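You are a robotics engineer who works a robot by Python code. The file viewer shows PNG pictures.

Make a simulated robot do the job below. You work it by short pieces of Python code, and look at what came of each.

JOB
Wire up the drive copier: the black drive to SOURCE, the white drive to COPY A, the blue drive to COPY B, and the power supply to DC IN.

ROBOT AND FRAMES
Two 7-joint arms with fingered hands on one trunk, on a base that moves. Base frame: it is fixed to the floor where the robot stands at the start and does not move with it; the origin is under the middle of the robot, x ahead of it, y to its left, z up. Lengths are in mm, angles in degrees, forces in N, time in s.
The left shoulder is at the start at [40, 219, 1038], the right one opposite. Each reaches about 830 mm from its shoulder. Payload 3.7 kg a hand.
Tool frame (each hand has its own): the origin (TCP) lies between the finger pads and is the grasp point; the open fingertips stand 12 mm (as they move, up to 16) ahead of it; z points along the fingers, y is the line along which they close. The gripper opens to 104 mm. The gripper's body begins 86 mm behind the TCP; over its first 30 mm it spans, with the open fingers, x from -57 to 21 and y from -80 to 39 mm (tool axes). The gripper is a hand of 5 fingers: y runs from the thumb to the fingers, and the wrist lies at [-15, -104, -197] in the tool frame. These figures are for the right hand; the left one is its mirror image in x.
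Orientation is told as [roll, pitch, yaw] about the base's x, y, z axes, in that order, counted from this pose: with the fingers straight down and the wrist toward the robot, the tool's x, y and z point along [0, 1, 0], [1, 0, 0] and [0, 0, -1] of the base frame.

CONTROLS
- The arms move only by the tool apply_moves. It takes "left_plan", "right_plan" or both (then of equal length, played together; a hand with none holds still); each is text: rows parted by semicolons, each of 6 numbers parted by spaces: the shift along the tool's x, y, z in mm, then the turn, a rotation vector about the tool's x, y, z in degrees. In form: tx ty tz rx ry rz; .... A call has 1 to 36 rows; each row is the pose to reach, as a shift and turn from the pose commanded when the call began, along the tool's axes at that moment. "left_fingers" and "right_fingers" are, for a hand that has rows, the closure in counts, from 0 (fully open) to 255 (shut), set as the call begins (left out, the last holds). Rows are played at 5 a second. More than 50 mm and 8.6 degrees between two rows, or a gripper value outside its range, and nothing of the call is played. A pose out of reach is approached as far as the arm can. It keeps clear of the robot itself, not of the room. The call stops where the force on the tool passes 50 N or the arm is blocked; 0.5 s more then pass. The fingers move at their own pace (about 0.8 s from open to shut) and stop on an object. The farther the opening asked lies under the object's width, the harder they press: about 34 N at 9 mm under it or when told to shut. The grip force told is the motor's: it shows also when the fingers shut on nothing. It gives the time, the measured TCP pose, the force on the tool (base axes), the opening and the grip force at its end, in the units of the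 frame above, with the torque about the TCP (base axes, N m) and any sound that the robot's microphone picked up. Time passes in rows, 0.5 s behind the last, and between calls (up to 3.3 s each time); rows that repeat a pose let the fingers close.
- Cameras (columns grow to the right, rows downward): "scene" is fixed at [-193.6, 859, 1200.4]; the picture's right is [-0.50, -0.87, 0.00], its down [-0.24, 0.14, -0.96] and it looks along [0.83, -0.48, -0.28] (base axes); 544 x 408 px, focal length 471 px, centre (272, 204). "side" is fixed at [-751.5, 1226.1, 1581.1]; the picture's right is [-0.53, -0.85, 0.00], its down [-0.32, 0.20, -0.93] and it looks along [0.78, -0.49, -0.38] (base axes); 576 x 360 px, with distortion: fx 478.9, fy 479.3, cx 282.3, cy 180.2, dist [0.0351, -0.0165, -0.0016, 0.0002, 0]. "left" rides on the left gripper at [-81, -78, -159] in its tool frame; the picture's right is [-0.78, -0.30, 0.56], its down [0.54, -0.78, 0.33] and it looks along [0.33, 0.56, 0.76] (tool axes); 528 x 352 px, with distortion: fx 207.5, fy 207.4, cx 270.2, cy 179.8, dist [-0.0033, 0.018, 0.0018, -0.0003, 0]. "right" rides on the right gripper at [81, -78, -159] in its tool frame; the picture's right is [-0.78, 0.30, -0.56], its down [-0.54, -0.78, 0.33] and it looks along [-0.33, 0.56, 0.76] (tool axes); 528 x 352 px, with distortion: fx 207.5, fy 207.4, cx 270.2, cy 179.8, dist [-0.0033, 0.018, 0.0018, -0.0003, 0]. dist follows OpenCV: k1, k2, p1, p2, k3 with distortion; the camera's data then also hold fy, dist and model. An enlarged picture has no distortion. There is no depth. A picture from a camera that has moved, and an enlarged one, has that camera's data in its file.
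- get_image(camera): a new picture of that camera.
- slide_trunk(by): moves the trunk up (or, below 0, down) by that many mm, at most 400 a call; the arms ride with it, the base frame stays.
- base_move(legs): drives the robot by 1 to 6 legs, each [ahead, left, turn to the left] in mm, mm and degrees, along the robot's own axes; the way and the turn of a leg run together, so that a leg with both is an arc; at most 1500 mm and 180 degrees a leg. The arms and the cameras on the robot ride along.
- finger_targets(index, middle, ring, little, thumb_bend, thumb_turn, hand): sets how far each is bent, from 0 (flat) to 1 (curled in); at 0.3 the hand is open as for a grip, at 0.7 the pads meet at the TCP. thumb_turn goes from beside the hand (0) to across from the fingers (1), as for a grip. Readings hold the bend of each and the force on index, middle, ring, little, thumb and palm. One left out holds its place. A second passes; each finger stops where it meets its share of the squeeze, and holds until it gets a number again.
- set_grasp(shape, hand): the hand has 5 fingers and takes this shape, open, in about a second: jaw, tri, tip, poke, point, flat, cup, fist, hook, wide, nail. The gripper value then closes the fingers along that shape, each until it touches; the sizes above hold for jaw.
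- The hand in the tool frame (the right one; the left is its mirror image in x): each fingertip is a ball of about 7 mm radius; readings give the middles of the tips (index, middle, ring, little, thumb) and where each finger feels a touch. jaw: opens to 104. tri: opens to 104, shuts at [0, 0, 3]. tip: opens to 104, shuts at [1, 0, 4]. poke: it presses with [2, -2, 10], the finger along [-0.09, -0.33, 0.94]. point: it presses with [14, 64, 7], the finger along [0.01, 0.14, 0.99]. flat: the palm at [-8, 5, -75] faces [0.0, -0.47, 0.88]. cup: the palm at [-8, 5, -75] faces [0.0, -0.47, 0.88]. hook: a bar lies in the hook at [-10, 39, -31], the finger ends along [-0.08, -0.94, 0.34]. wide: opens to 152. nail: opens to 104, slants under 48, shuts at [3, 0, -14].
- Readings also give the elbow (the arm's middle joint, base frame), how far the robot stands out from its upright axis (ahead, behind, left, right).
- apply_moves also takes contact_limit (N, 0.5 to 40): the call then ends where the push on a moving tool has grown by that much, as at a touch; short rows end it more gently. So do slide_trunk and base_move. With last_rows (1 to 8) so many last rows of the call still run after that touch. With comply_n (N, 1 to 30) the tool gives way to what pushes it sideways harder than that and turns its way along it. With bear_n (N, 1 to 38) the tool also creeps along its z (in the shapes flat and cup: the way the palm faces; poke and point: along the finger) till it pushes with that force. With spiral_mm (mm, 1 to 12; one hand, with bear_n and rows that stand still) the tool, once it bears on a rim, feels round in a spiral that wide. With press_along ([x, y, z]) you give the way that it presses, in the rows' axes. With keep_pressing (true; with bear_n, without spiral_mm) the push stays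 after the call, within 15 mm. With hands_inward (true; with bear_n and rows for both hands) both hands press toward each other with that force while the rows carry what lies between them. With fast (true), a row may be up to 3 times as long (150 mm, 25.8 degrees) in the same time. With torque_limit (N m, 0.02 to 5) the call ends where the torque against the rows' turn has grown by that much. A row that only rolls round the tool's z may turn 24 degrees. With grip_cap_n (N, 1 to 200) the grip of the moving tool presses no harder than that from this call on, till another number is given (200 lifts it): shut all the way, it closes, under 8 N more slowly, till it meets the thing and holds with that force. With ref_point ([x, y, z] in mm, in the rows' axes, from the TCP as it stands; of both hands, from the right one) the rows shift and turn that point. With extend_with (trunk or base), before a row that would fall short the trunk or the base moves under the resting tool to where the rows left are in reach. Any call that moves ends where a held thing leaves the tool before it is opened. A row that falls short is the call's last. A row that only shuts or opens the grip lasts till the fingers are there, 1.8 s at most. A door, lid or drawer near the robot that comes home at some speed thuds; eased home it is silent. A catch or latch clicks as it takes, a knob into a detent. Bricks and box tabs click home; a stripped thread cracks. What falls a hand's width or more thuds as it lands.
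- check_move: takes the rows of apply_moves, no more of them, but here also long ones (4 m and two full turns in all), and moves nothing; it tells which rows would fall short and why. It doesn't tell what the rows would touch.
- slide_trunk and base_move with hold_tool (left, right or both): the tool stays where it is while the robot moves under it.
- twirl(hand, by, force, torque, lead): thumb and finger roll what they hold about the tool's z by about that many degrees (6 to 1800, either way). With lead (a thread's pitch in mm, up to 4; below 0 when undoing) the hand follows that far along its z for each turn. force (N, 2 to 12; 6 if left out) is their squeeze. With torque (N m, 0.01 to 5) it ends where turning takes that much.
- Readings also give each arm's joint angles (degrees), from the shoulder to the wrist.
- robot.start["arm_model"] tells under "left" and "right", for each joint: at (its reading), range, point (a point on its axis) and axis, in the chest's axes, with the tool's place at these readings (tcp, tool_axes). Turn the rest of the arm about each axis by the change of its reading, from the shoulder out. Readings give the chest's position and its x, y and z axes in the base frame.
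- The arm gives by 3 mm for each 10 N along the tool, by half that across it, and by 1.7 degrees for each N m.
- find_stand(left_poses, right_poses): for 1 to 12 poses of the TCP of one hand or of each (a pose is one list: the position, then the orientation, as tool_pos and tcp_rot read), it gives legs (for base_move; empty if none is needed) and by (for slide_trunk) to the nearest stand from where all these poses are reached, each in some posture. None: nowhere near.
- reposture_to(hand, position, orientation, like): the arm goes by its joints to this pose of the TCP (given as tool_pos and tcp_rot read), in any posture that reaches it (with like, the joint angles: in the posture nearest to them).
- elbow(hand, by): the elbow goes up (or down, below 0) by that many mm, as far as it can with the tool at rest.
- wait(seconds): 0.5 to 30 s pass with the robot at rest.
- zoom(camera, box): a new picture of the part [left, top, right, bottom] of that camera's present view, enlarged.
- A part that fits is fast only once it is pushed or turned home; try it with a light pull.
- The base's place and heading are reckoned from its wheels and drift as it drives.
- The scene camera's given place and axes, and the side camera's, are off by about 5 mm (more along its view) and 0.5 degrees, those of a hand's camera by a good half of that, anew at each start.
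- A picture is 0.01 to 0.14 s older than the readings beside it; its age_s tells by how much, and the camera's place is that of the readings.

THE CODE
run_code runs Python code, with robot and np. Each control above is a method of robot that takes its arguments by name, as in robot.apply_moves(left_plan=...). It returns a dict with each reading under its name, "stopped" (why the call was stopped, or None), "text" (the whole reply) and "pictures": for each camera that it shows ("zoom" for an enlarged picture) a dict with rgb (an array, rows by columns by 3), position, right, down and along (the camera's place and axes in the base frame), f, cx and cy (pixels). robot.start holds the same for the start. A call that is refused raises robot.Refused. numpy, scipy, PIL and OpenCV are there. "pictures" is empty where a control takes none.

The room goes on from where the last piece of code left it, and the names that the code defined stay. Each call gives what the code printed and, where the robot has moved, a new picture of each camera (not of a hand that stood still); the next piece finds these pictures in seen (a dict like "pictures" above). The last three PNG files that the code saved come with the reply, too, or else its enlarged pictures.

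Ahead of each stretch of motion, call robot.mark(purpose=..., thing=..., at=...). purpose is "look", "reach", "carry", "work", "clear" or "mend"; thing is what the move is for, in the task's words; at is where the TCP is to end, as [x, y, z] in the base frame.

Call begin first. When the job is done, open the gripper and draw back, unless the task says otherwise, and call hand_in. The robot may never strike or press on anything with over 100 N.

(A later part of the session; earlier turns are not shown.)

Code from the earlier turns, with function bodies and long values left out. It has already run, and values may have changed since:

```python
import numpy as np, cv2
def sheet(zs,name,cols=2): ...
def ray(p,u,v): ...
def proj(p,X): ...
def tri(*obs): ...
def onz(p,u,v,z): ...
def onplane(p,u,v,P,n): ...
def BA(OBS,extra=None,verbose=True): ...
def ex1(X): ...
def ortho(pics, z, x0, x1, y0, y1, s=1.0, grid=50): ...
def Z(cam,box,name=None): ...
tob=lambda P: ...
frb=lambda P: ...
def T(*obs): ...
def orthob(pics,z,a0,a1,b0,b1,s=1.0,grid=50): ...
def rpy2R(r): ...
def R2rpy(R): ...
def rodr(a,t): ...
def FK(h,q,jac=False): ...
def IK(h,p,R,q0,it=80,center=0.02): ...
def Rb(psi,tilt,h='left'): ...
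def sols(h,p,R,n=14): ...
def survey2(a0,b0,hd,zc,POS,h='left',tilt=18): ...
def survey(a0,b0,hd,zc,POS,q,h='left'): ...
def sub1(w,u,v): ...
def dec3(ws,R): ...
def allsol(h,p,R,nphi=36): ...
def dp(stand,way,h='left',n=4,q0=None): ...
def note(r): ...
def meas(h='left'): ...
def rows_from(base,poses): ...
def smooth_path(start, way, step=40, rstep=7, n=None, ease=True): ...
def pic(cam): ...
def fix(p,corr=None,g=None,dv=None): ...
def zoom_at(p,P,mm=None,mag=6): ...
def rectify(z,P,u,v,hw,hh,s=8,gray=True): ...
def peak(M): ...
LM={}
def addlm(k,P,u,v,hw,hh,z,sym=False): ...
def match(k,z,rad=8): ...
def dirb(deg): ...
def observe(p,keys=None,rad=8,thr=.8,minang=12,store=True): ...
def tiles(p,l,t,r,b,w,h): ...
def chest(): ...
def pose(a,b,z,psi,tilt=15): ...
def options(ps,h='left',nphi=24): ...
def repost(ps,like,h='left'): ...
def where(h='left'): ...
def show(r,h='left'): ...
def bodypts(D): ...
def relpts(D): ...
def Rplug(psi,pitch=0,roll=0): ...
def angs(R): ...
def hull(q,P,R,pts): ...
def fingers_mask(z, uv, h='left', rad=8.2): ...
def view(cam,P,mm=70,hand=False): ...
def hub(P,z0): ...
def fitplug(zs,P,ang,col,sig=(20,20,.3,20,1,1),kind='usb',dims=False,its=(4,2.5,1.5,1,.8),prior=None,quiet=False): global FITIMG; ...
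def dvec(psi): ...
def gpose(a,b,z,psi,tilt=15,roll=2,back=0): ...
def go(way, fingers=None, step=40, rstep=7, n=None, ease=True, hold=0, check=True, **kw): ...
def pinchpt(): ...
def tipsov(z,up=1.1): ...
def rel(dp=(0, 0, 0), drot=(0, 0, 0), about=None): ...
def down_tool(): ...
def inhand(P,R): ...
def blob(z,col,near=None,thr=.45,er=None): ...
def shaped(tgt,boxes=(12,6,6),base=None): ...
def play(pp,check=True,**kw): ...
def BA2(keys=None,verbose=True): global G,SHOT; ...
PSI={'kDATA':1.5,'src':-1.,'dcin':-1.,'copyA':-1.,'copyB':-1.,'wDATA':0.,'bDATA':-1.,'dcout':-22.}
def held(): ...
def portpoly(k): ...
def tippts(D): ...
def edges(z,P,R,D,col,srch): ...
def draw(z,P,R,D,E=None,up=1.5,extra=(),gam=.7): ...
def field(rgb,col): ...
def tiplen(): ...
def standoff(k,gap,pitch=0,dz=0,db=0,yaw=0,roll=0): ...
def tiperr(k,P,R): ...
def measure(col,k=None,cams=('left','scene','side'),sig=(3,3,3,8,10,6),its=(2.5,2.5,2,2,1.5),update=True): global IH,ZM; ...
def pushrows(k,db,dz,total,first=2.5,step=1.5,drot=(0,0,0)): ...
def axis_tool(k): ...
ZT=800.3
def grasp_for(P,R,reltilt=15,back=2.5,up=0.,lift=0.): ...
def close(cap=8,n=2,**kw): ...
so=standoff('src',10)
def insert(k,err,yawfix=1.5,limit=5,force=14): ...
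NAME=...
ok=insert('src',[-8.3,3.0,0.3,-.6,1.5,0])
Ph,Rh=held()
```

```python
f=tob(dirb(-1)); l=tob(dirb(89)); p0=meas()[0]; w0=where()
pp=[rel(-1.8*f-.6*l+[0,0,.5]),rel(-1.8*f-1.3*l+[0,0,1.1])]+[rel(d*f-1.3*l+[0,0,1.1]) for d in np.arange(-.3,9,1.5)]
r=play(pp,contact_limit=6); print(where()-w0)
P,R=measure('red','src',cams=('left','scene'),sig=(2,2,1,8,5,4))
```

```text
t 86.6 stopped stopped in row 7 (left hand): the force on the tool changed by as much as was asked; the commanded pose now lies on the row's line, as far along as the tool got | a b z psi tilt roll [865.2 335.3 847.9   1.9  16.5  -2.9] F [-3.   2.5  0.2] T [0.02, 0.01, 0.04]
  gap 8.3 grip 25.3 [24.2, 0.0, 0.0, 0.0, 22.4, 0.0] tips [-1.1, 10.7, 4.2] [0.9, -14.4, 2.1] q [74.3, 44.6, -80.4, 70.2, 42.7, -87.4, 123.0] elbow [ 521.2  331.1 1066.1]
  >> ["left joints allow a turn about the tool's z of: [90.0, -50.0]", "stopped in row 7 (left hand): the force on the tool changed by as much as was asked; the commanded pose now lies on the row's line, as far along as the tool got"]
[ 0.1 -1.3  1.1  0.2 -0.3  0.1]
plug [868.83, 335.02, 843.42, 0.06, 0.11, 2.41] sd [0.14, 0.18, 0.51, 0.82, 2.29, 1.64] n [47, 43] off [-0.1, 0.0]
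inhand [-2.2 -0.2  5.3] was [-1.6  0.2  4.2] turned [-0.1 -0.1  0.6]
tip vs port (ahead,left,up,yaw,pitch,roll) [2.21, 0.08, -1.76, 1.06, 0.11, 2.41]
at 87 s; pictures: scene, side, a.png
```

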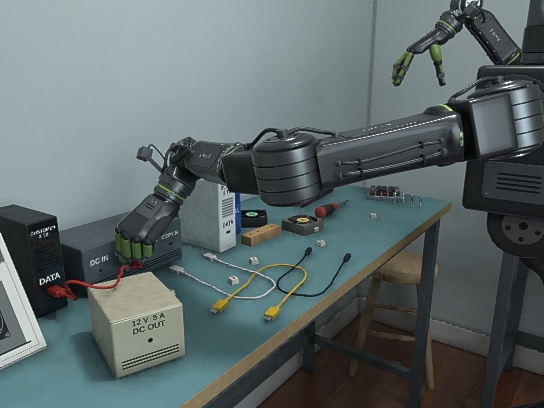

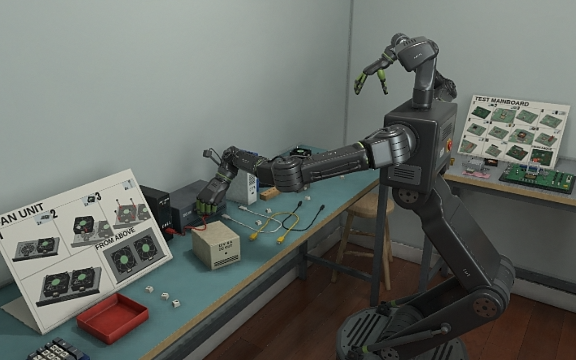

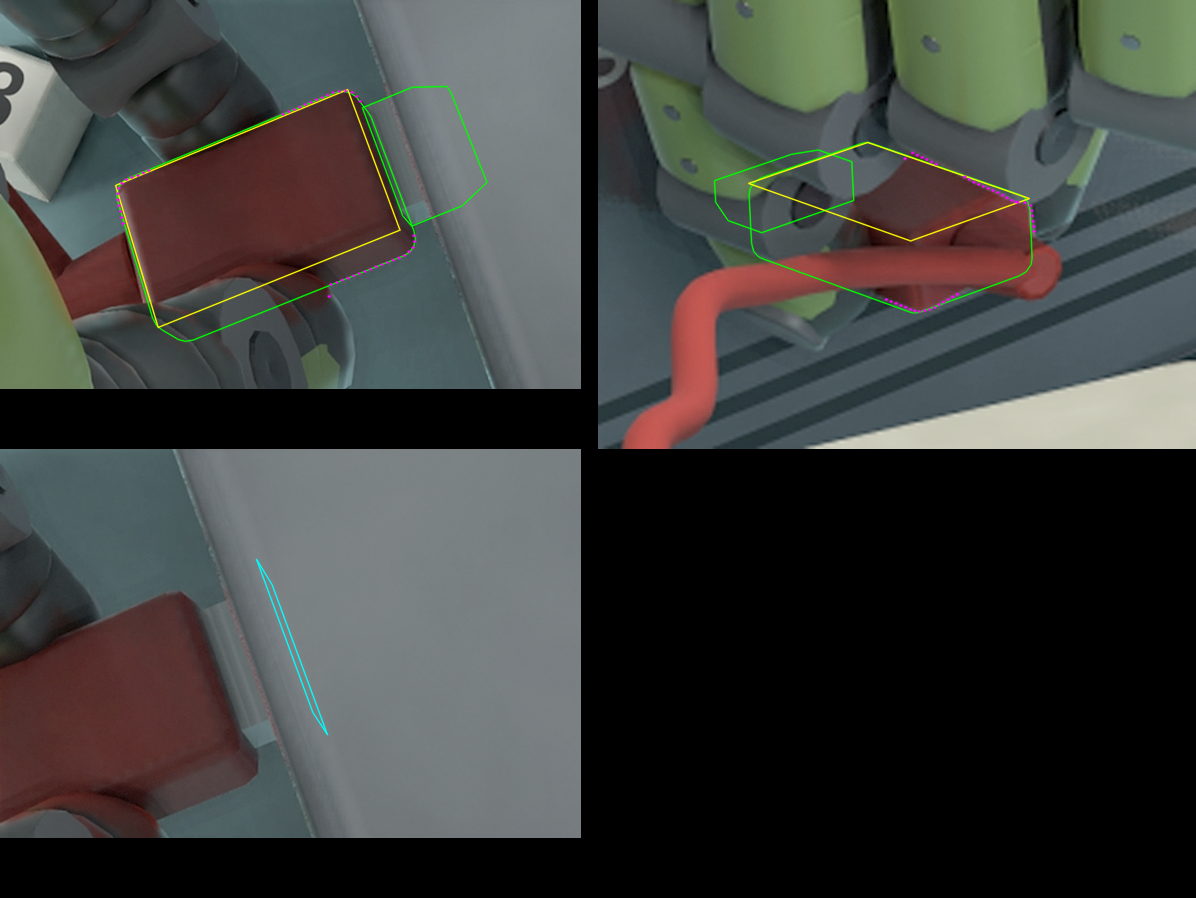

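```python
w0=where()
r=play([rel(.7*l)]*7,check=False,bear_n=14,press_along=axis_tool('src'),grip_cap_n=30,left_fingers=255); print(where()-w0)
Ph,Rh=held(); sheet([view(c,Ph,70) for c in('left','scene')],'a.png')
```

```text
t 88.3 stopped None | a b z psi tilt roll [866.8 336.7 847.8   1.8  16.3  -3.2] F [-12.8   0.9   0.8] T [0.05, 0.03, 0.05]
  gap 8.1 grip 30.5 [29.0, 0.0, 0.0, 0.1, 28.5, 0.1] tips [-1.1, 10.7, 4.2] [0.9, -14.4, 2.1] q [74.4, 44.0, -80.2, 68.9, 42.9, -87.0, 122.1] elbow [ 524.8  328.  1070. ]
  >> ["left joints allow a turn about the tool's z of: [90.0, -50.0]"]
[ 1.7  1.3 -0.1 -0.1 -0.2 -0.3]
at 88 s; pictures: scene, side, a.png
```

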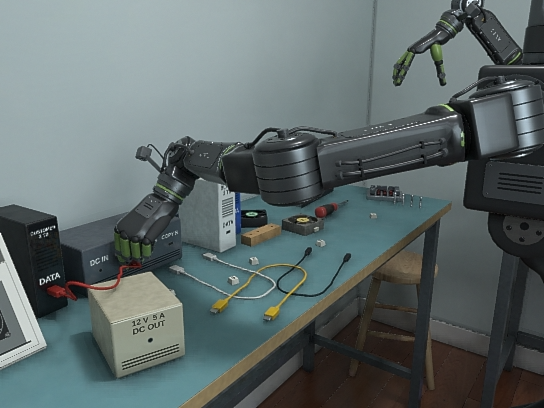

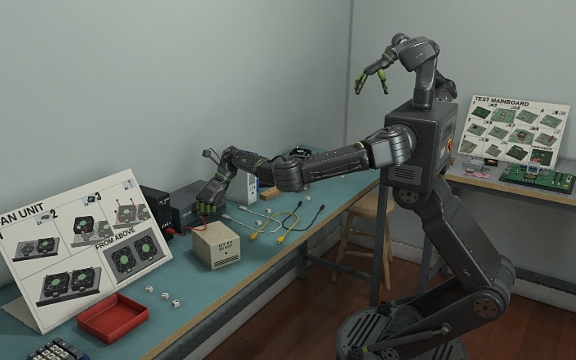

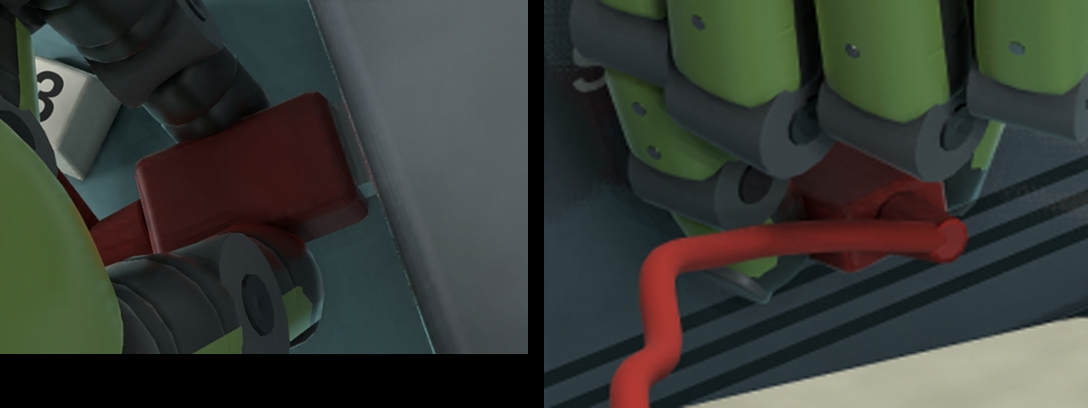

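```python
w0=where()
r=play([meas()]*6,check=False,bear_n=18,press_along=axis_tool('src')); print(where()-w0)
Ph,Rh=held(); sheet([view(c,Ph,70) for c in('left','scene')],'a.png')
```

```text
t 89.7 stopped None | a b z psi tilt roll [868.6 334.8 848.6   1.8  16.2  -3. ] F [-16.    0.4   0.7] T [0.04, 0.05, 0.03]
  gap 8.1 grip 30.2 [28.5, 0.0, 0.1, 0.0, 28.9, 0.0] tips [-1.1, 10.7, 4.2] [3.4, -13.1, 1.5] q [74.5, 43.5, -80.2, 67.8, 42.9, -86.9, 121.6] elbow [ 524.2  324.6 1068.2]
  >> ["left joints allow a turn about the tool's z of: [90.0, -50.0]"]
[ 1.8 -1.9  0.8  0.  -0.1  0.2]
at 90 s; pictures: scene, side, a.png
```

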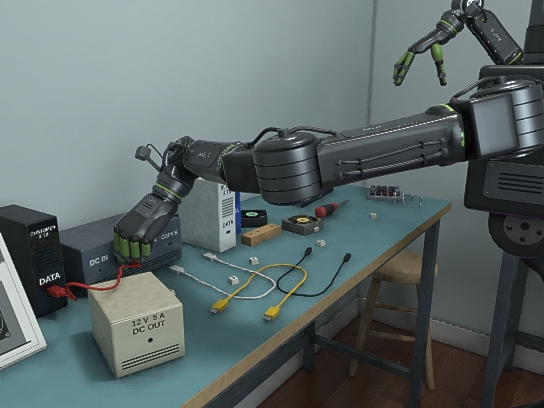

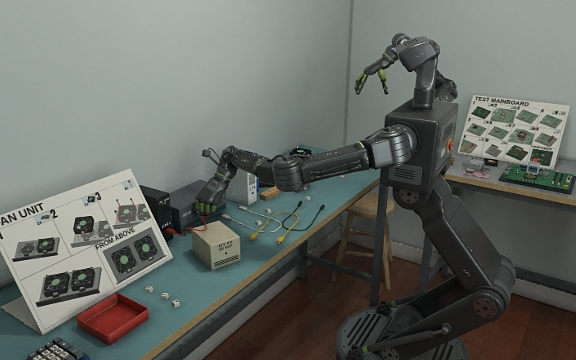

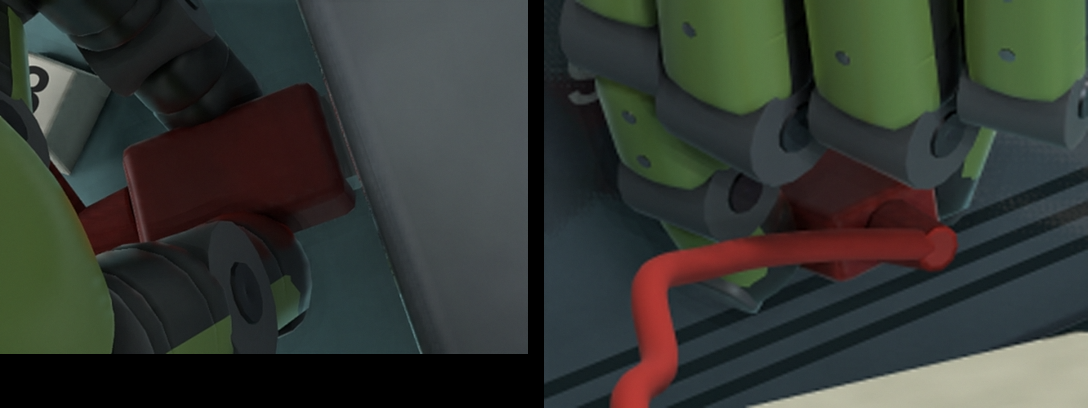

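```python
for c in('scene','side'): print(c,observe(pic(c),['dcin','copyA','copyB'],rad=6,store=False))
P,R=measure('red','src',cams=('left','scene','side'),sig=(2,2,1.5,8,8,5),update=False)
z1=view('scene',P,40); z2=view('side',P,45); z3=view('left',P+R[:,0]*12,30)
sheet([draw(z,None,None,None,up=1.1,gam=.55) for z in(z1,z2,z3)],'b.png')
```

```text
scene {'dcin': (0.97, np.float64(-0.6), np.float64(-0.5)), 'copyA': (0.16, np.float64(6.0), np.float64(-5.5)), 'copyB': (0.97, np.float64(-0.8), np.float64(-0.5))}
side {'dcin': (0.91, np.float64(-0.9), np.float64(-0.6)), 'copyA': (0.28, np.float64(3.5), np.float64(2.0)), 'copyB': (0.88, np.float64(-1.1), np.float64(-0.8))}
plug [869.11, 335.23, 844.42, -2.09, -1.58, 3.41] sd [0.13, 0.16, 0.43, 0.55, 1.56, 1.29] n [43, 48, 33] off [-0.8, -0.0, -0.6, 0.1]
inhand [0.7 0.6 4.1] was [-2.2 -0.2  5.3] turned [-2.  -1.4  1.1]
tip vs port (ahead,left,up,yaw,pitch,roll) [2.48, -0.56, -1.44, -1.09, -1.58, 3.41]
at 90 s; pictures: a.png, b.png
```

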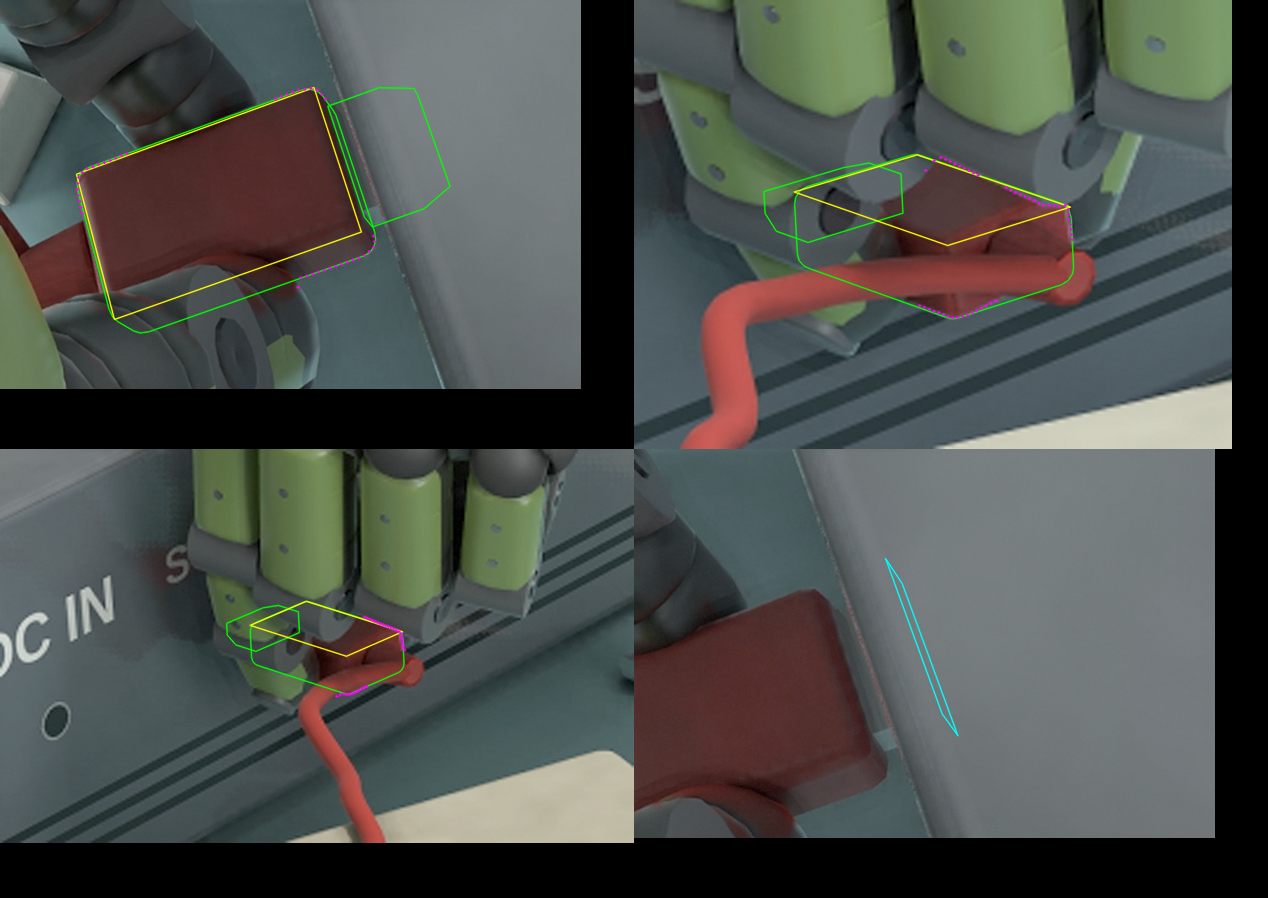

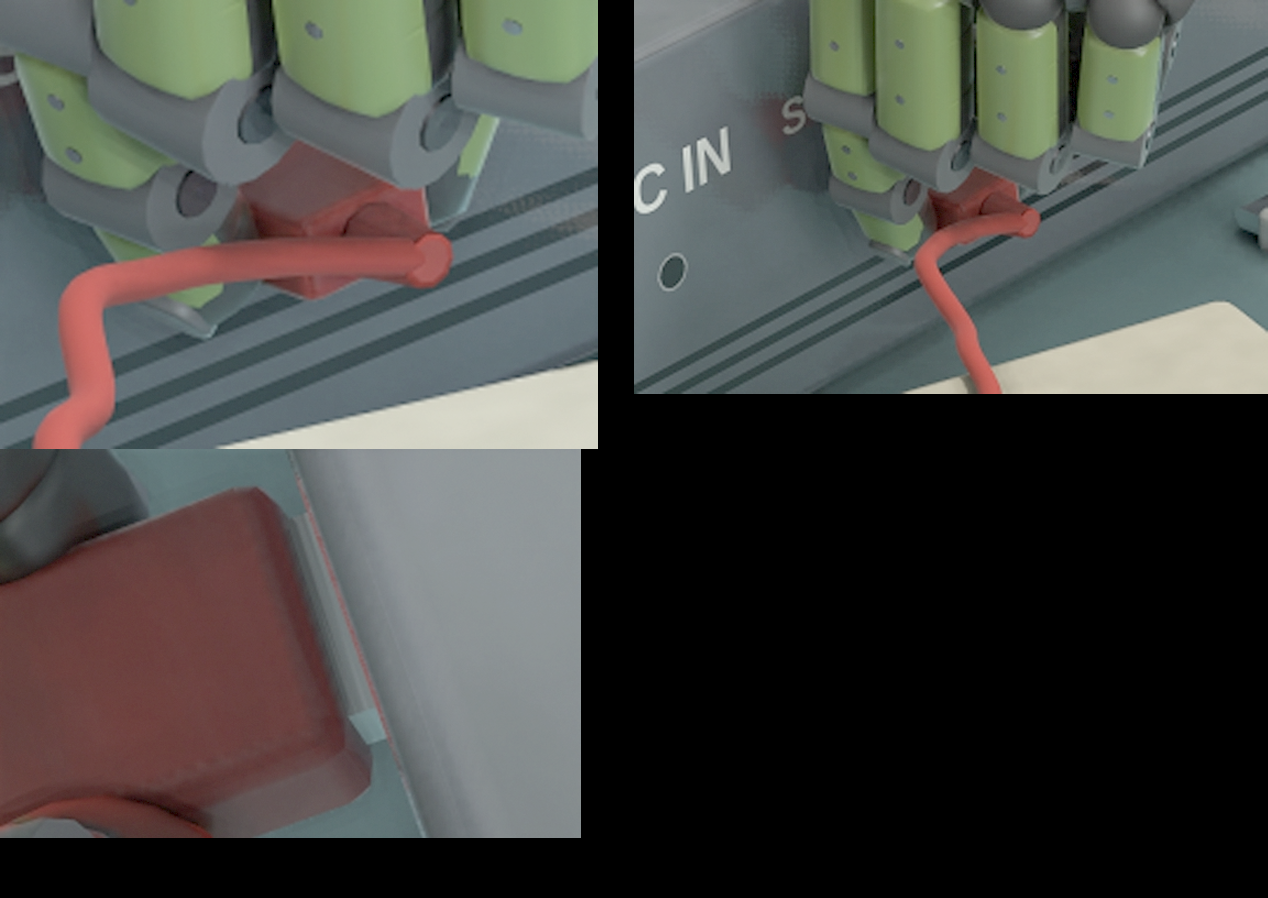

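```python
robot.mark(purpose='mend',thing='square the red plug at SOURCE',at=[float(v) for v in meas()[0]-6.5*dirb(-1)])
IH=inhand(P,R); rear=P-R[:,0]*13
for k in('src','dcin','copyA','copyB'): LM[k]['P0']=LM[k]['P'].copy(); LM[k]['P']=LM[k]['P']+1.2*dirb(-1)
dr=-3*f-1.6*l+[0,0,.5]
r=play([rel(-3*f),rel(-6*f),rel(-7.5*f+[0,0,.3],dr,about=rear),rel(-7.5*f+[0,0,.3],dr,about=rear)])
P,R=measure('red','src',cams=('left','scene','side'),sig=(2,2,1.5,8,8,5))
z1=view('scene',P,40); z2=view('side',P+R[:,0]*10,45); z3=view('left',P+R[:,0]*12,35)
sheet([draw(z,None,None,None,up=1.1,gam=.55) for z in(z1,z2,z3)],'b.png')
```

```text
t 90.7 stopped None | a b z psi tilt roll [866.6 334.9 848.2   1.5  18.1  -5.7] F [-6.8  0.8 -1.5] T [0.1, 0.01, -0.01]
  gap 8.0 grip 30.0 [28.8, 0.1, 0.1, 0.0, 28.1, 0.1] tips [-1.1, 10.7, 4.2] [-1.0, -13.9, 1.7] q [73.4, 46.1, -78.6, 71.1, 43.9, -85.3, 123.1] elbow [ 516.9  336.6 1067.3]
  >> ["left joints allow a turn about the tool's z of: [90.0, -50.0]"]
plug [869.1, 336.06, 844.33, -1.99, 2.11, 12.06] sd [0.13, 0.16, 0.47, 0.65, 2.0, 1.87] n [40, 17, 23] off [0.4, -0.1, -0.5, 1.0]
inhand [-1.2  1.5  4.3] was [0.7 0.6 4.1] turned [ 0.3  1.7 11.2]
tip vs port (ahead,left,up,yaw,pitch,roll) [1.24, 0.32, -0.07, -0.99, 2.11, 12.06]
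at 91 s; pictures: scene, side, a.png, b.png
```

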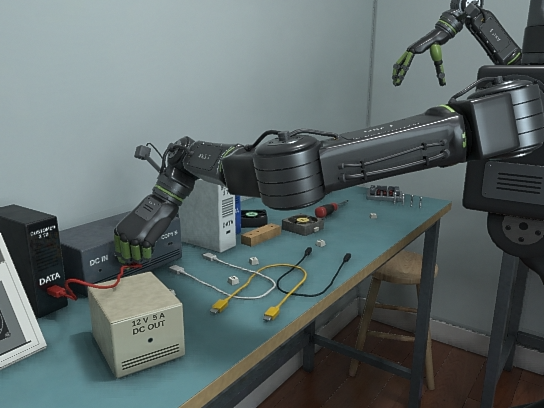

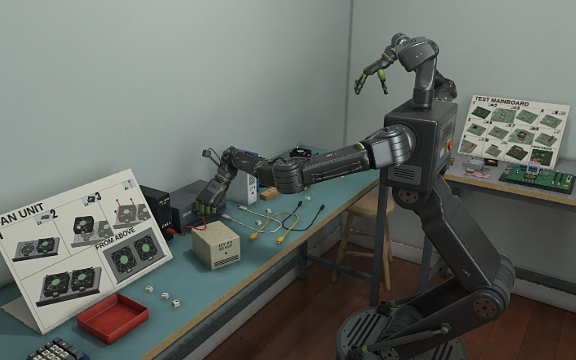

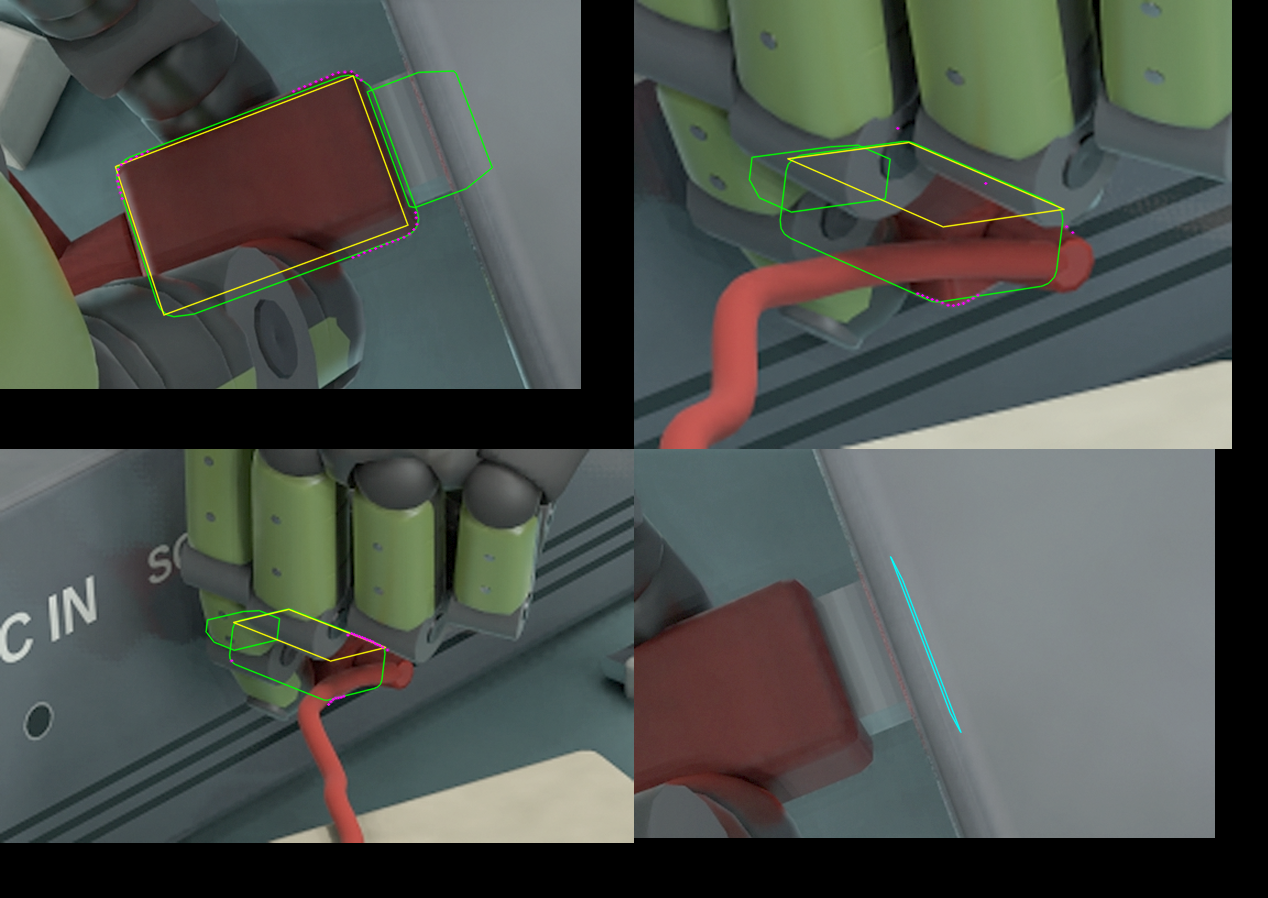

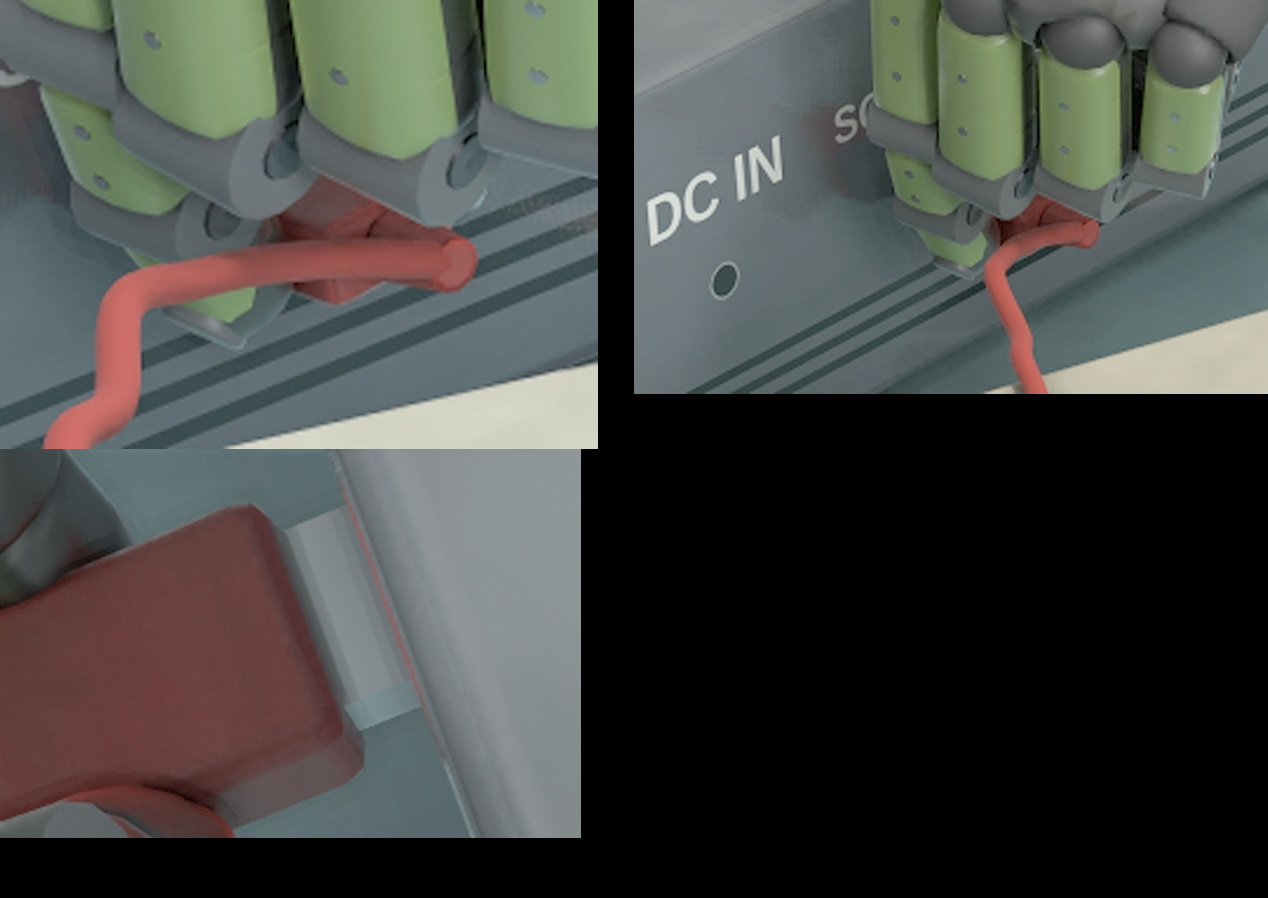

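```python
for i in range(3):
    r=note(robot.wait(seconds=0.6)); print(tob(r['left_contact_force']),np.round(tob(r['left_torque']),3).tolist(),where(),[l for l in r['text'].split('\n') if l.startswith('left_touch')])
z1=view('scene',P-R[:,0]*12,28); z2=view('side',P-R[:,0]*12,30)
sheet([draw(z,None,None,None,up=1.1,gam=.5) for z in(z1,z2)],'b.png')
```

```text
[-6.1  1.1 -0.7] [0.107, 0.019, -0.06] [866.5 334.9 848.2   1.5  18.1  -6. ] ['left_touch: [[-0.5, 7.1, 3.8], -, -, -, [-0.4, -9.2, 2.3]]']
[-6.3  0.3 -0.6] [0.086, -0.027, -0.03] [866.4 334.8 848.2   1.5  18.1  -6. ] ['left_touch: [[-1.3, 7.1, 3.8], -, -, -, [-1.8, -9.8, 1.8]]']
[-6.   0.6 -1.3] [0.088, 0.027, -0.06] [866.4 334.8 848.2   1.5  18.1  -6. ] ['left_touch: [[-1.0, 7.4, 3.6], -, -, -, [-0.6, -10.6, 2.0]]']
at 93 s; pictures: scene, side, b.png
```

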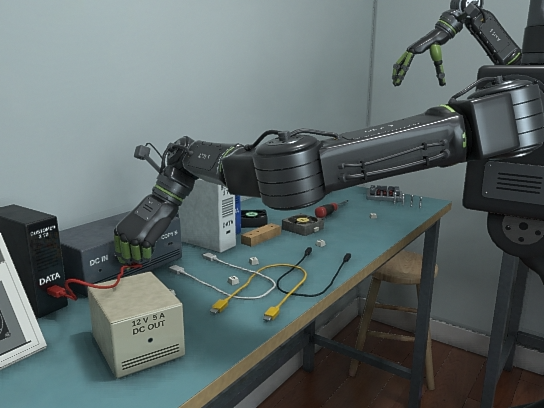

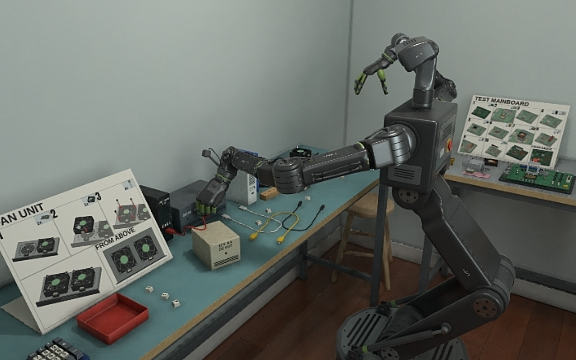

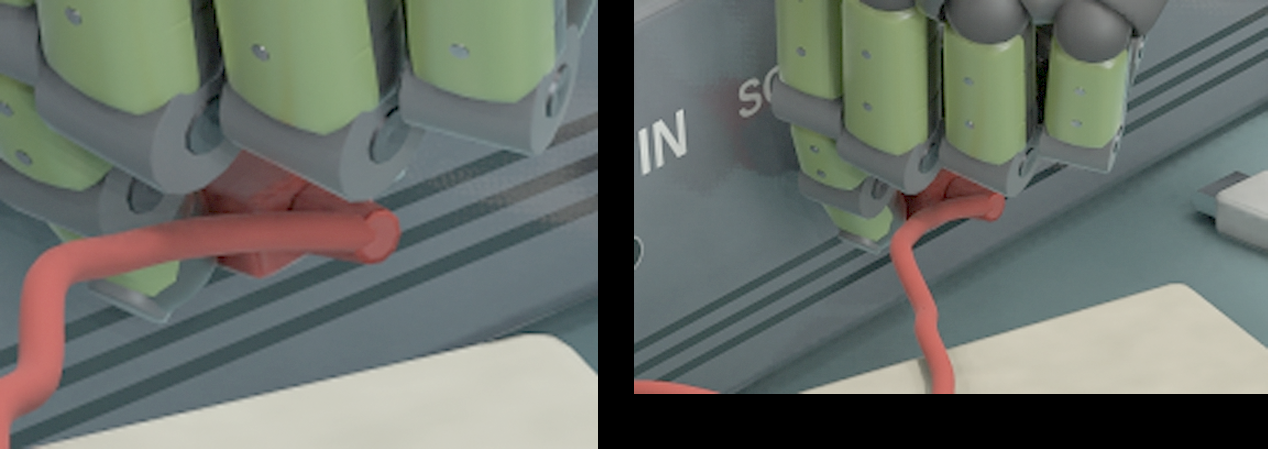

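```python
robot.mark(purpose='work',thing='push the plug into SOURCE',at=[float(v) for v in meas()[0]+8*dirb(-1)])
tip=LM['src']['P']; w0=where()
pp=[rel((0,0,-.2),3.5*f+.45*l,about=tip),rel((0,0,-.3),7*f+.9*l,about=tip)]; pp+=[pp[-1]]*8
r=play(pp,check=False,bear_n=16,press_along=axis_tool('src')); print(where()-w0)
Ph,Rh=held(); sheet([draw(view(c,Ph,60),None,None,None,up=1.1,gam=.6) for c in('left','scene')],'a.png')
```

```text
t 94.7 stopped None | a b z psi tilt roll [874.3 335.3 848.    2.   17.2   0.9] F [-11.2   0.6   0.2] T [-0.02, 0.04, -0.01]
  gap 8.0 grip 29.8 [28.9, 0.0, 0.0, 0.1, 28.1, 0.1] tips [-1.1, 10.7, 4.2] [-0.3, -13.8, 1.7] q [74.1, 42.1, -81.0, 67.9, 38.8, -88.0, 123.6] elbow [ 529.4  319.5 1064.7]
  >> ["left joints allow a turn about the tool's z of: [90.0, -50.0]", 'heard: snap']
[ 7.9  0.5 -0.2  0.5 -0.9  6.9]
at 95 s; pictures: scene, left, side, a.png
```

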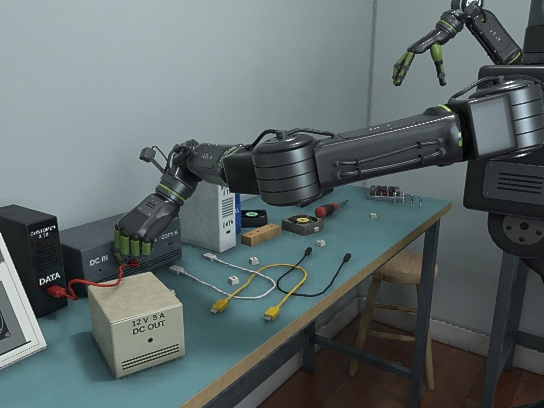

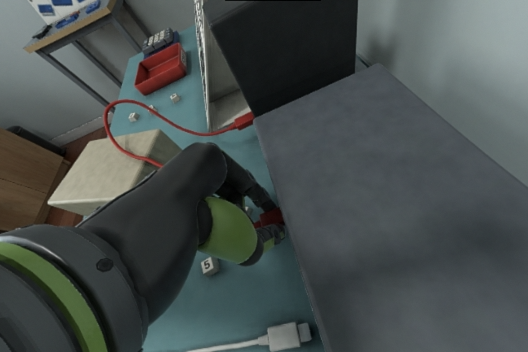

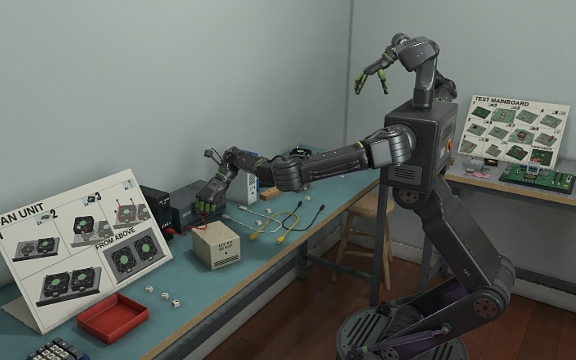

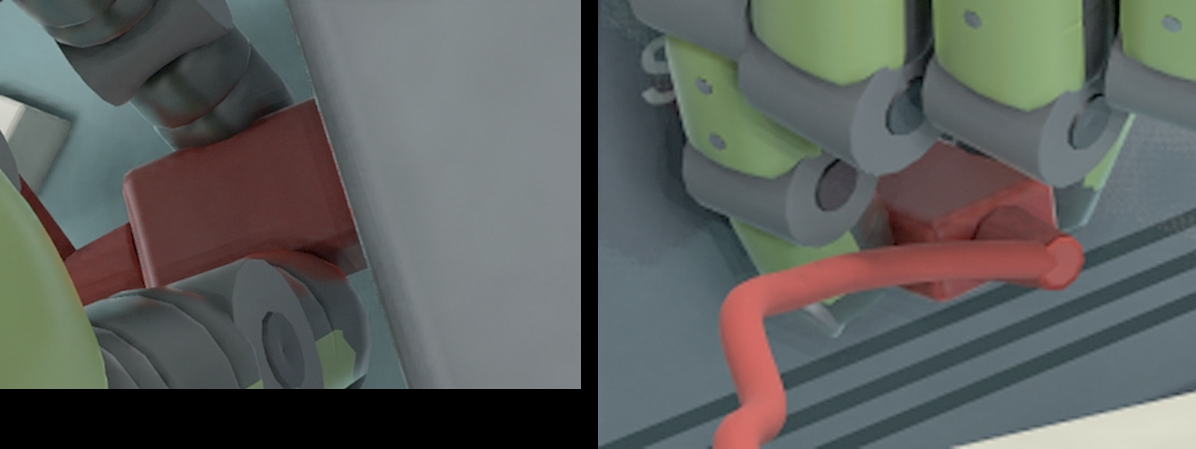

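```python
Pw=frb([849,247,ZT+4.65])
zz=[view('left',Pw,70)]
P,R,D=fitplug(zz,Pw,[-5,0,0],'white',sig=(10,10,.2,10,.2,.2)); W1=(P,R); im1=FITIMG
PT=np.array([-0.5,-2.0,3.3])
def tablegrasp(P,R,lift=0.,back=3.,tilt=15):
    p=tob(P); return gpose(p[0],p[1],ZT+8.3+lift,angs(R)[0],tilt,roll=0.3,back=back)
robot.mark(purpose='clear',thing='red plug in SOURCE',at=[float(v) for v in meas()[0]+frb([-12,0,25])])
pp=[rel(-4*f),rel(-6*f),rel(-8*f+[0,0,2]),rel(-12*f+[0,0,14]),rel(-18*f+[0,0,25]-8*l)]
r=play(pp,left_fingers=182)
robot.mark(purpose='reach',thing='white lead, first plug (for COPY A)',at=[float(v) for v in tablegrasp(*W1)[0]])
r=go([tablegrasp(*W1,lift=58),tablegrasp(*W1,lift=16)],step=24); print(pinchpt())
zz=[view('left',W1[0],60,True)]
P,R,D=fitplug(zz,W1[0],angs(W1[1]),'white',sig=(10,10,.2,10,.2,.2)); W1=(P,R)
sheet(im1+FITIMG+[view('scene',LM['src']['P']-12*dirb(0),90)],'a.png')
```

```text
plug [844.17, 247.39, 804.98, -6.41, 0.0, 0.02] sd [0.1, 0.03, 0.2, 0.13, 0.2, 0.2] n [96] off []
t 96.7 stopped None | a b z psi tilt roll [859.6 326.9 872.7   1.9  17.7   0.7] F [-0.6 -1.3 -0.1] T [0.01, 0.01, -0.02]
  gap 29.8 grip 0.0 [0.0, 0.0, 0.1, 0.0, 0.0, 0.0] tips [0.4, 23.1, 4.3] [-0.4, -22.9, 2.8] q [75.3, 45.4, -79.5, 75.8, 39.2, -92.9, 124.8] elbow [ 520.8  332.9 1073.1]
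  >> ["left joints allow a turn about the tool's z of: [90.0, -60.0]"]
t 98.5 stopped None | a b z psi tilt roll [840.3 249.9 828.4  -6.4  15.    0.3] F [-0.1  0.5  0.9] T [0.01, 0.02, 0.01]
  gap 29.8 grip 0.0 [0.0, 0.1, 0.1, 0.0, 0.1, 0.0] tips [0.4, 23.1, 4.3] [-0.4, -22.9, 2.8] q [70.8, 42.4, -81.6, 84.4, 37.9, -94.1, 128.4] elbow [ 525.6  319.7 1050.4]
  >> ["left joints allow a turn about the tool's z of: [100.0, -100.0]"]
(array([843.6, 272.8, 824.3]), array([838.9, 227. , 825.7]))
plug [846.85, 246.28, 805.0, -6.47, 0.02, 0.01] sd [0.13, 0.09, 0.2, 0.22, 0.2, 0.2] n [73] off []
at 99 s; pictures: scene, left, side, a.png
```

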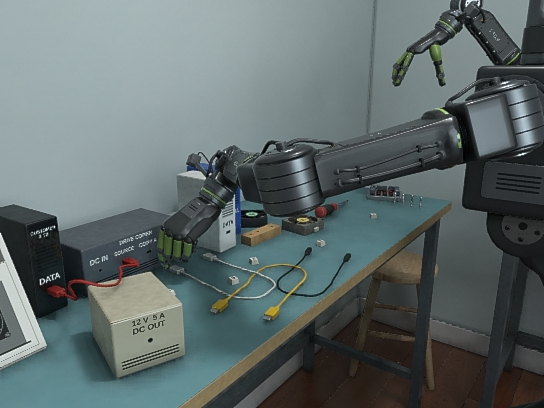

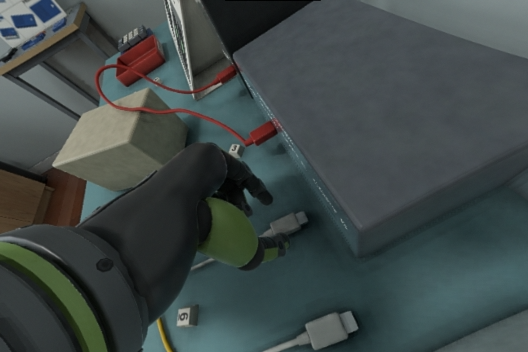

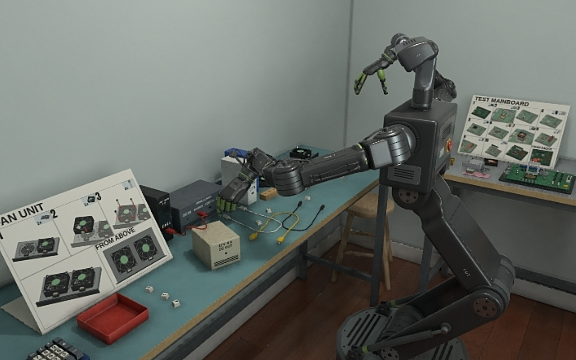

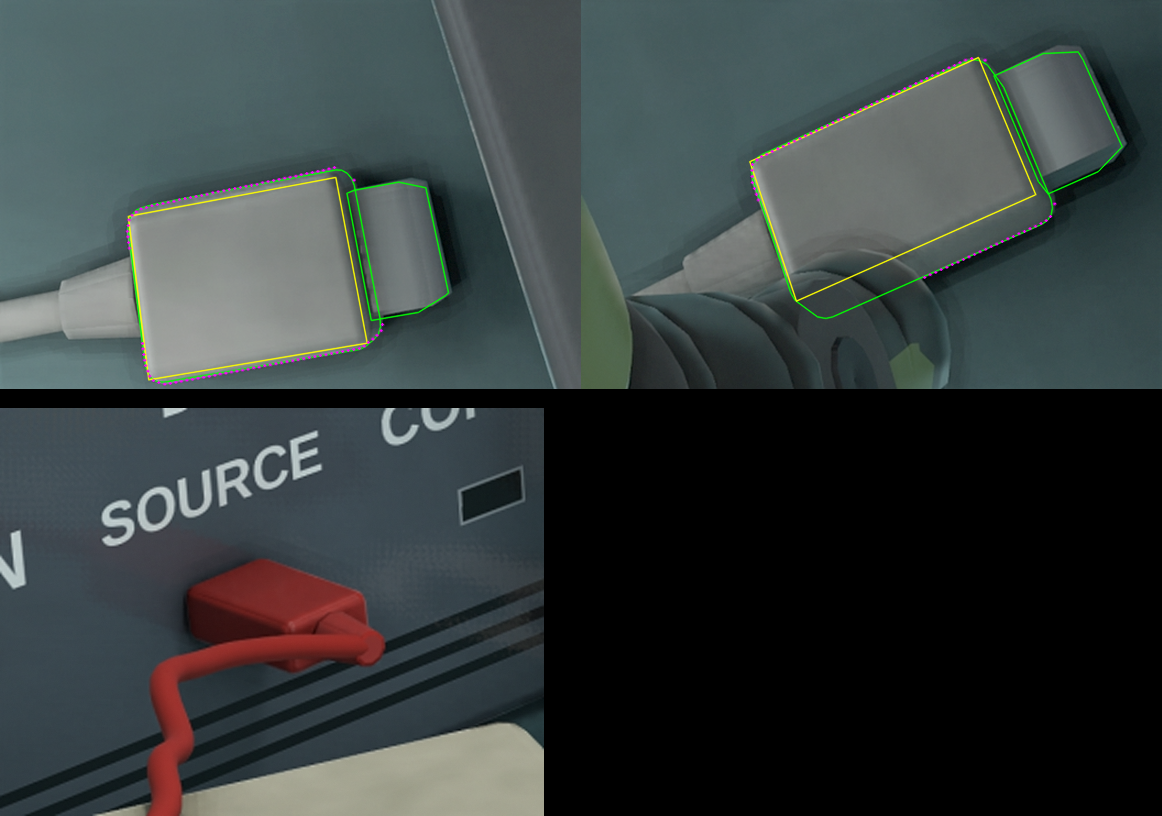

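```python
def take(P,R,tilt=15,back=3.,dpsi=0):
    Rr=Rplug(angs(R)[0]+dpsi)
    r=go([tablegrasp(P,Rr,lift=5,tilt=tilt,back=back),tablegrasp(P,Rr,lift=-3,tilt=tilt,back=back)],step=3.5,ease=False,contact_limit=3,bear_n=None) if False else go([tablegrasp(P,Rr,lift=5,tilt=tilt,back=back),tablegrasp(P,Rr,lift=-3.5,tilt=tilt,back=back)],step=3.5,ease=False,contact_limit=3)
    r=play([meas()]*3,check=False,bear_n=3,press_along=down_tool()); print(pinchpt())
    r=close(6,3,bear_n=3,press_along=down_tool())
    return r
r=take(*W1)
IH=inhand(*W1)
P,R=measure('white',cams=('left',),sig=(3,3,.3,8,.5,.5))
```

```text
t 100.3 stopped stopped in row 6 (left hand): the force on the tool changed by as much as was asked; the commanded pose now lies on the row's line, as far along as the tool got | a b z psi tilt roll [843.9 248.8 813.1  -6.4  14.9   0.2] F [-0.3  0.1  0.3] T [-0.01, -0.01, -0.03]
  gap 29.7 grip 0.1 [0.0, 0.0, 0.0, 0.0, 0.4, 0.0] tips [0.4, 23.1, 4.3] [-0.4, -22.9, 2.8] q [69.3, 41.3, -81.6, 82.3, 36.8, -92.5, 128.7] elbow [ 527.4  314.8 1044. ]
  >> ["left joints allow a turn about the tool's z of: [100.0, -90.0]", "stopped in row 6 (left hand): the force on the tool changed by as much as was asked; the commanded pose now lies on the row's line, as far along as the tool got"]
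t 101.4 stopped None | a b z psi tilt roll [844.2 248.  812.   -6.4  15.    0.2] F [-1.2  0.7  2.6] T [-0.09, 0.04, -0.03]
  gap 30.4 grip 0.0 [0.0, 0.0, 0.0, 0.0, 3.7, 0.0] tips [-0.6, 21.3, 3.7] [0.0, -22.4, 2.5] q [69.1, 41.2, -81.6, 82.2, 36.7, -92.3, 128.7] elbow [ 527.4  314.8 1044. ]
  >> ["left joints allow a turn about the tool's z of: [100.0, -90.0]"]
(array([848.1, 269. , 808.7]), array([842.3, 225.7, 809.5]))
t 103.3 stopped None | a b z psi tilt roll [843.9 247.9 812.2  -6.4  15.    0.1] F [ 0.2 -0.4  3. ] T [-0.07, 0.05, 0.02]
  gap 10.5 grip 6.1 [5.1, 0.0, 0.1, 0.0, 7.7, 0.1] tips [-1.2, 6.7, 4.4] [0.4, -20.9, 3.2] q [69.2, 41.2, -81.6, 82.2, 36.8, -92.4, 128.7] elbow [ 527.4  314.8 1044. ]
  >> ["left joints allow a turn about the tool's z of: [100.0, -90.0]"]
(array([846.9, 254.3, 808.3]), array([842. , 227.1, 809. ])) ['left_touch: [[-0.4, 1.6, 3.3], -, -, -, [2.1, -18.6, 5.6]]']
plug [846.17, 247.35, 805.0, -6.47, -0.01, 0.04] sd [0.18, 0.33, 0.3, 1.73, 0.5, 0.5] n [26] off []
inhand [-0.4 -0.3  7.5] was [-1.1 -1.3  7.8] turned [-0. -0.  0.]
at 103 s; pictures: scene, left, side, a.png
```

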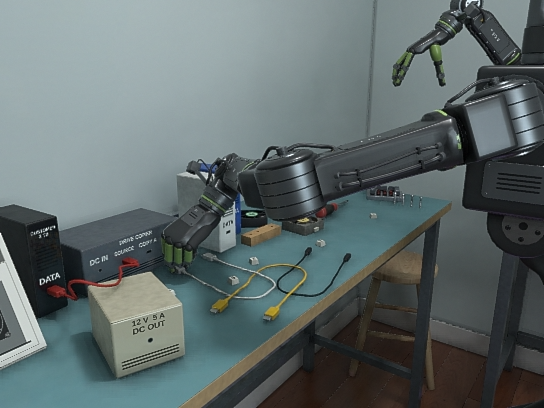

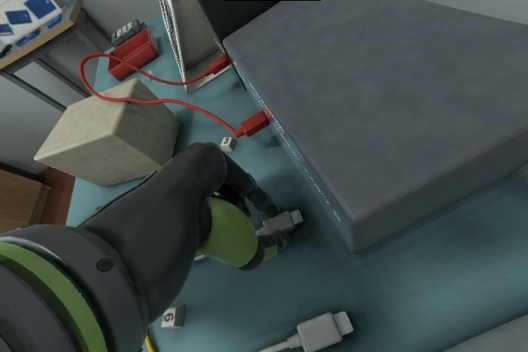

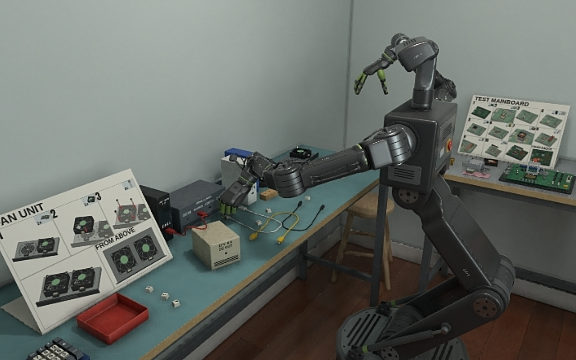

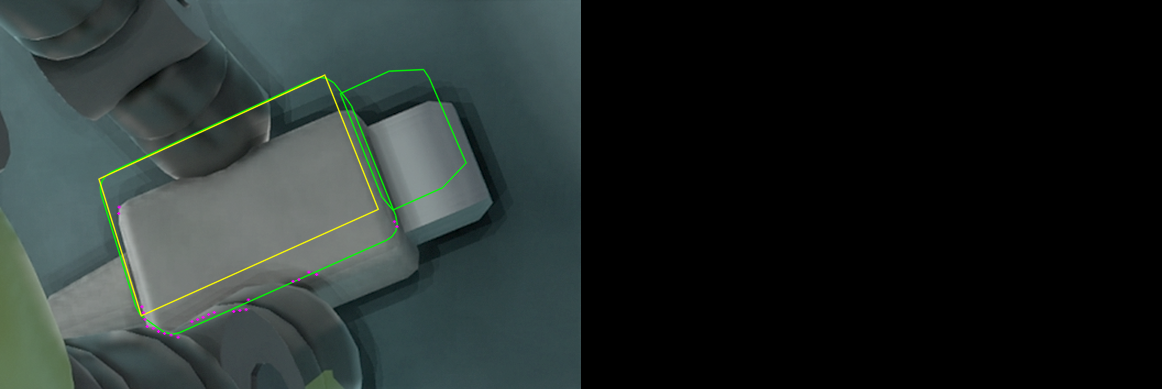

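```python
IH=(IH[0]+[0,-5.5,0],IH[1])
P,R=measure('white',cams=('left',),sig=(3,3,.3,8,.5,.5)); im0=FITIMG
IHg=IH
IH=(np.array([IH[0][0],-1.5,IH[0][2]]),IH[1])
print(observe(pic('scene'),['copyA','copyB','dcin'],rad=4,store=False))
so=standoff('copyA',10)
robot.mark(purpose='carry',thing='white lead, first plug to COPY A',at=[float(v) for v in so[0]])
pp=[rel((0,0,1)),rel((0,0,4))]; pp+=smooth_path(pp[-1],[rel((2,6,22)),standoff('copyA',13,dz=0),so],step=9)
r=play(pp,left_fingers=255,grip_cap_n=25)
P,R=measure('white','copyA',cams=('left','scene'),its=(3.5,2.5,2,2,1.5))
```

```text
plug [846.5, 243.13, 805.05, -7.89, -0.01, 0.05] sd [0.11, 0.14, 0.29, 0.35, 0.49, 0.5] n [45] off []
inhand [-1.2 -4.5  7.7] was [-0.4 -5.8  7.5] turned [-1.4 -0.   0. ]
{'copyA': (0.97, np.float64(0.3), np.float64(0.1)), 'copyB': (0.25, np.float64(3.0), np.float64(0.8)), 'dcin': (0.98, np.float64(0.2), np.float64(0.1))}
t 105.9 stopped None | a b z psi tilt roll [854.1 280.1 851.6   0.2  15.1   0.6] F [-0.  -0.1  0.3] T [-0.02, -0.02, -0.01]
  gap 6.4 grip 11.2 [11.5, 0.0, 0.0, 0.0, 11.4, 0.1] tips [-0.4, 6.8, 5.4] [-0.7, -18.8, 2.6] q [72.5, 41.3, -78.6, 77.8, 38.4, -96.8, 126.9] elbow [ 531.1  313.9 1054.8]
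  >> ["left joints allow a turn about the tool's z of: [100.0, -70.0]"]
plug [856.13, 275.86, 843.69, -2.7, 0.5, -2.39] sd [0.16, 0.17, 0.38, 0.55, 0.64, 1.33] n [23, 57] off [-0.2, -0.0]
inhand [ 0.1 -4.3  8.1] was [-1.2 -1.5  7.7] turned [-1.4  0.4 -2.9]
tip vs port (ahead,left,up,yaw,pitch,roll) [-10.7, -3.46, -1.35, -1.7, 0.5, -2.39]
at 106 s; pictures: scene, left, side, a.png
```

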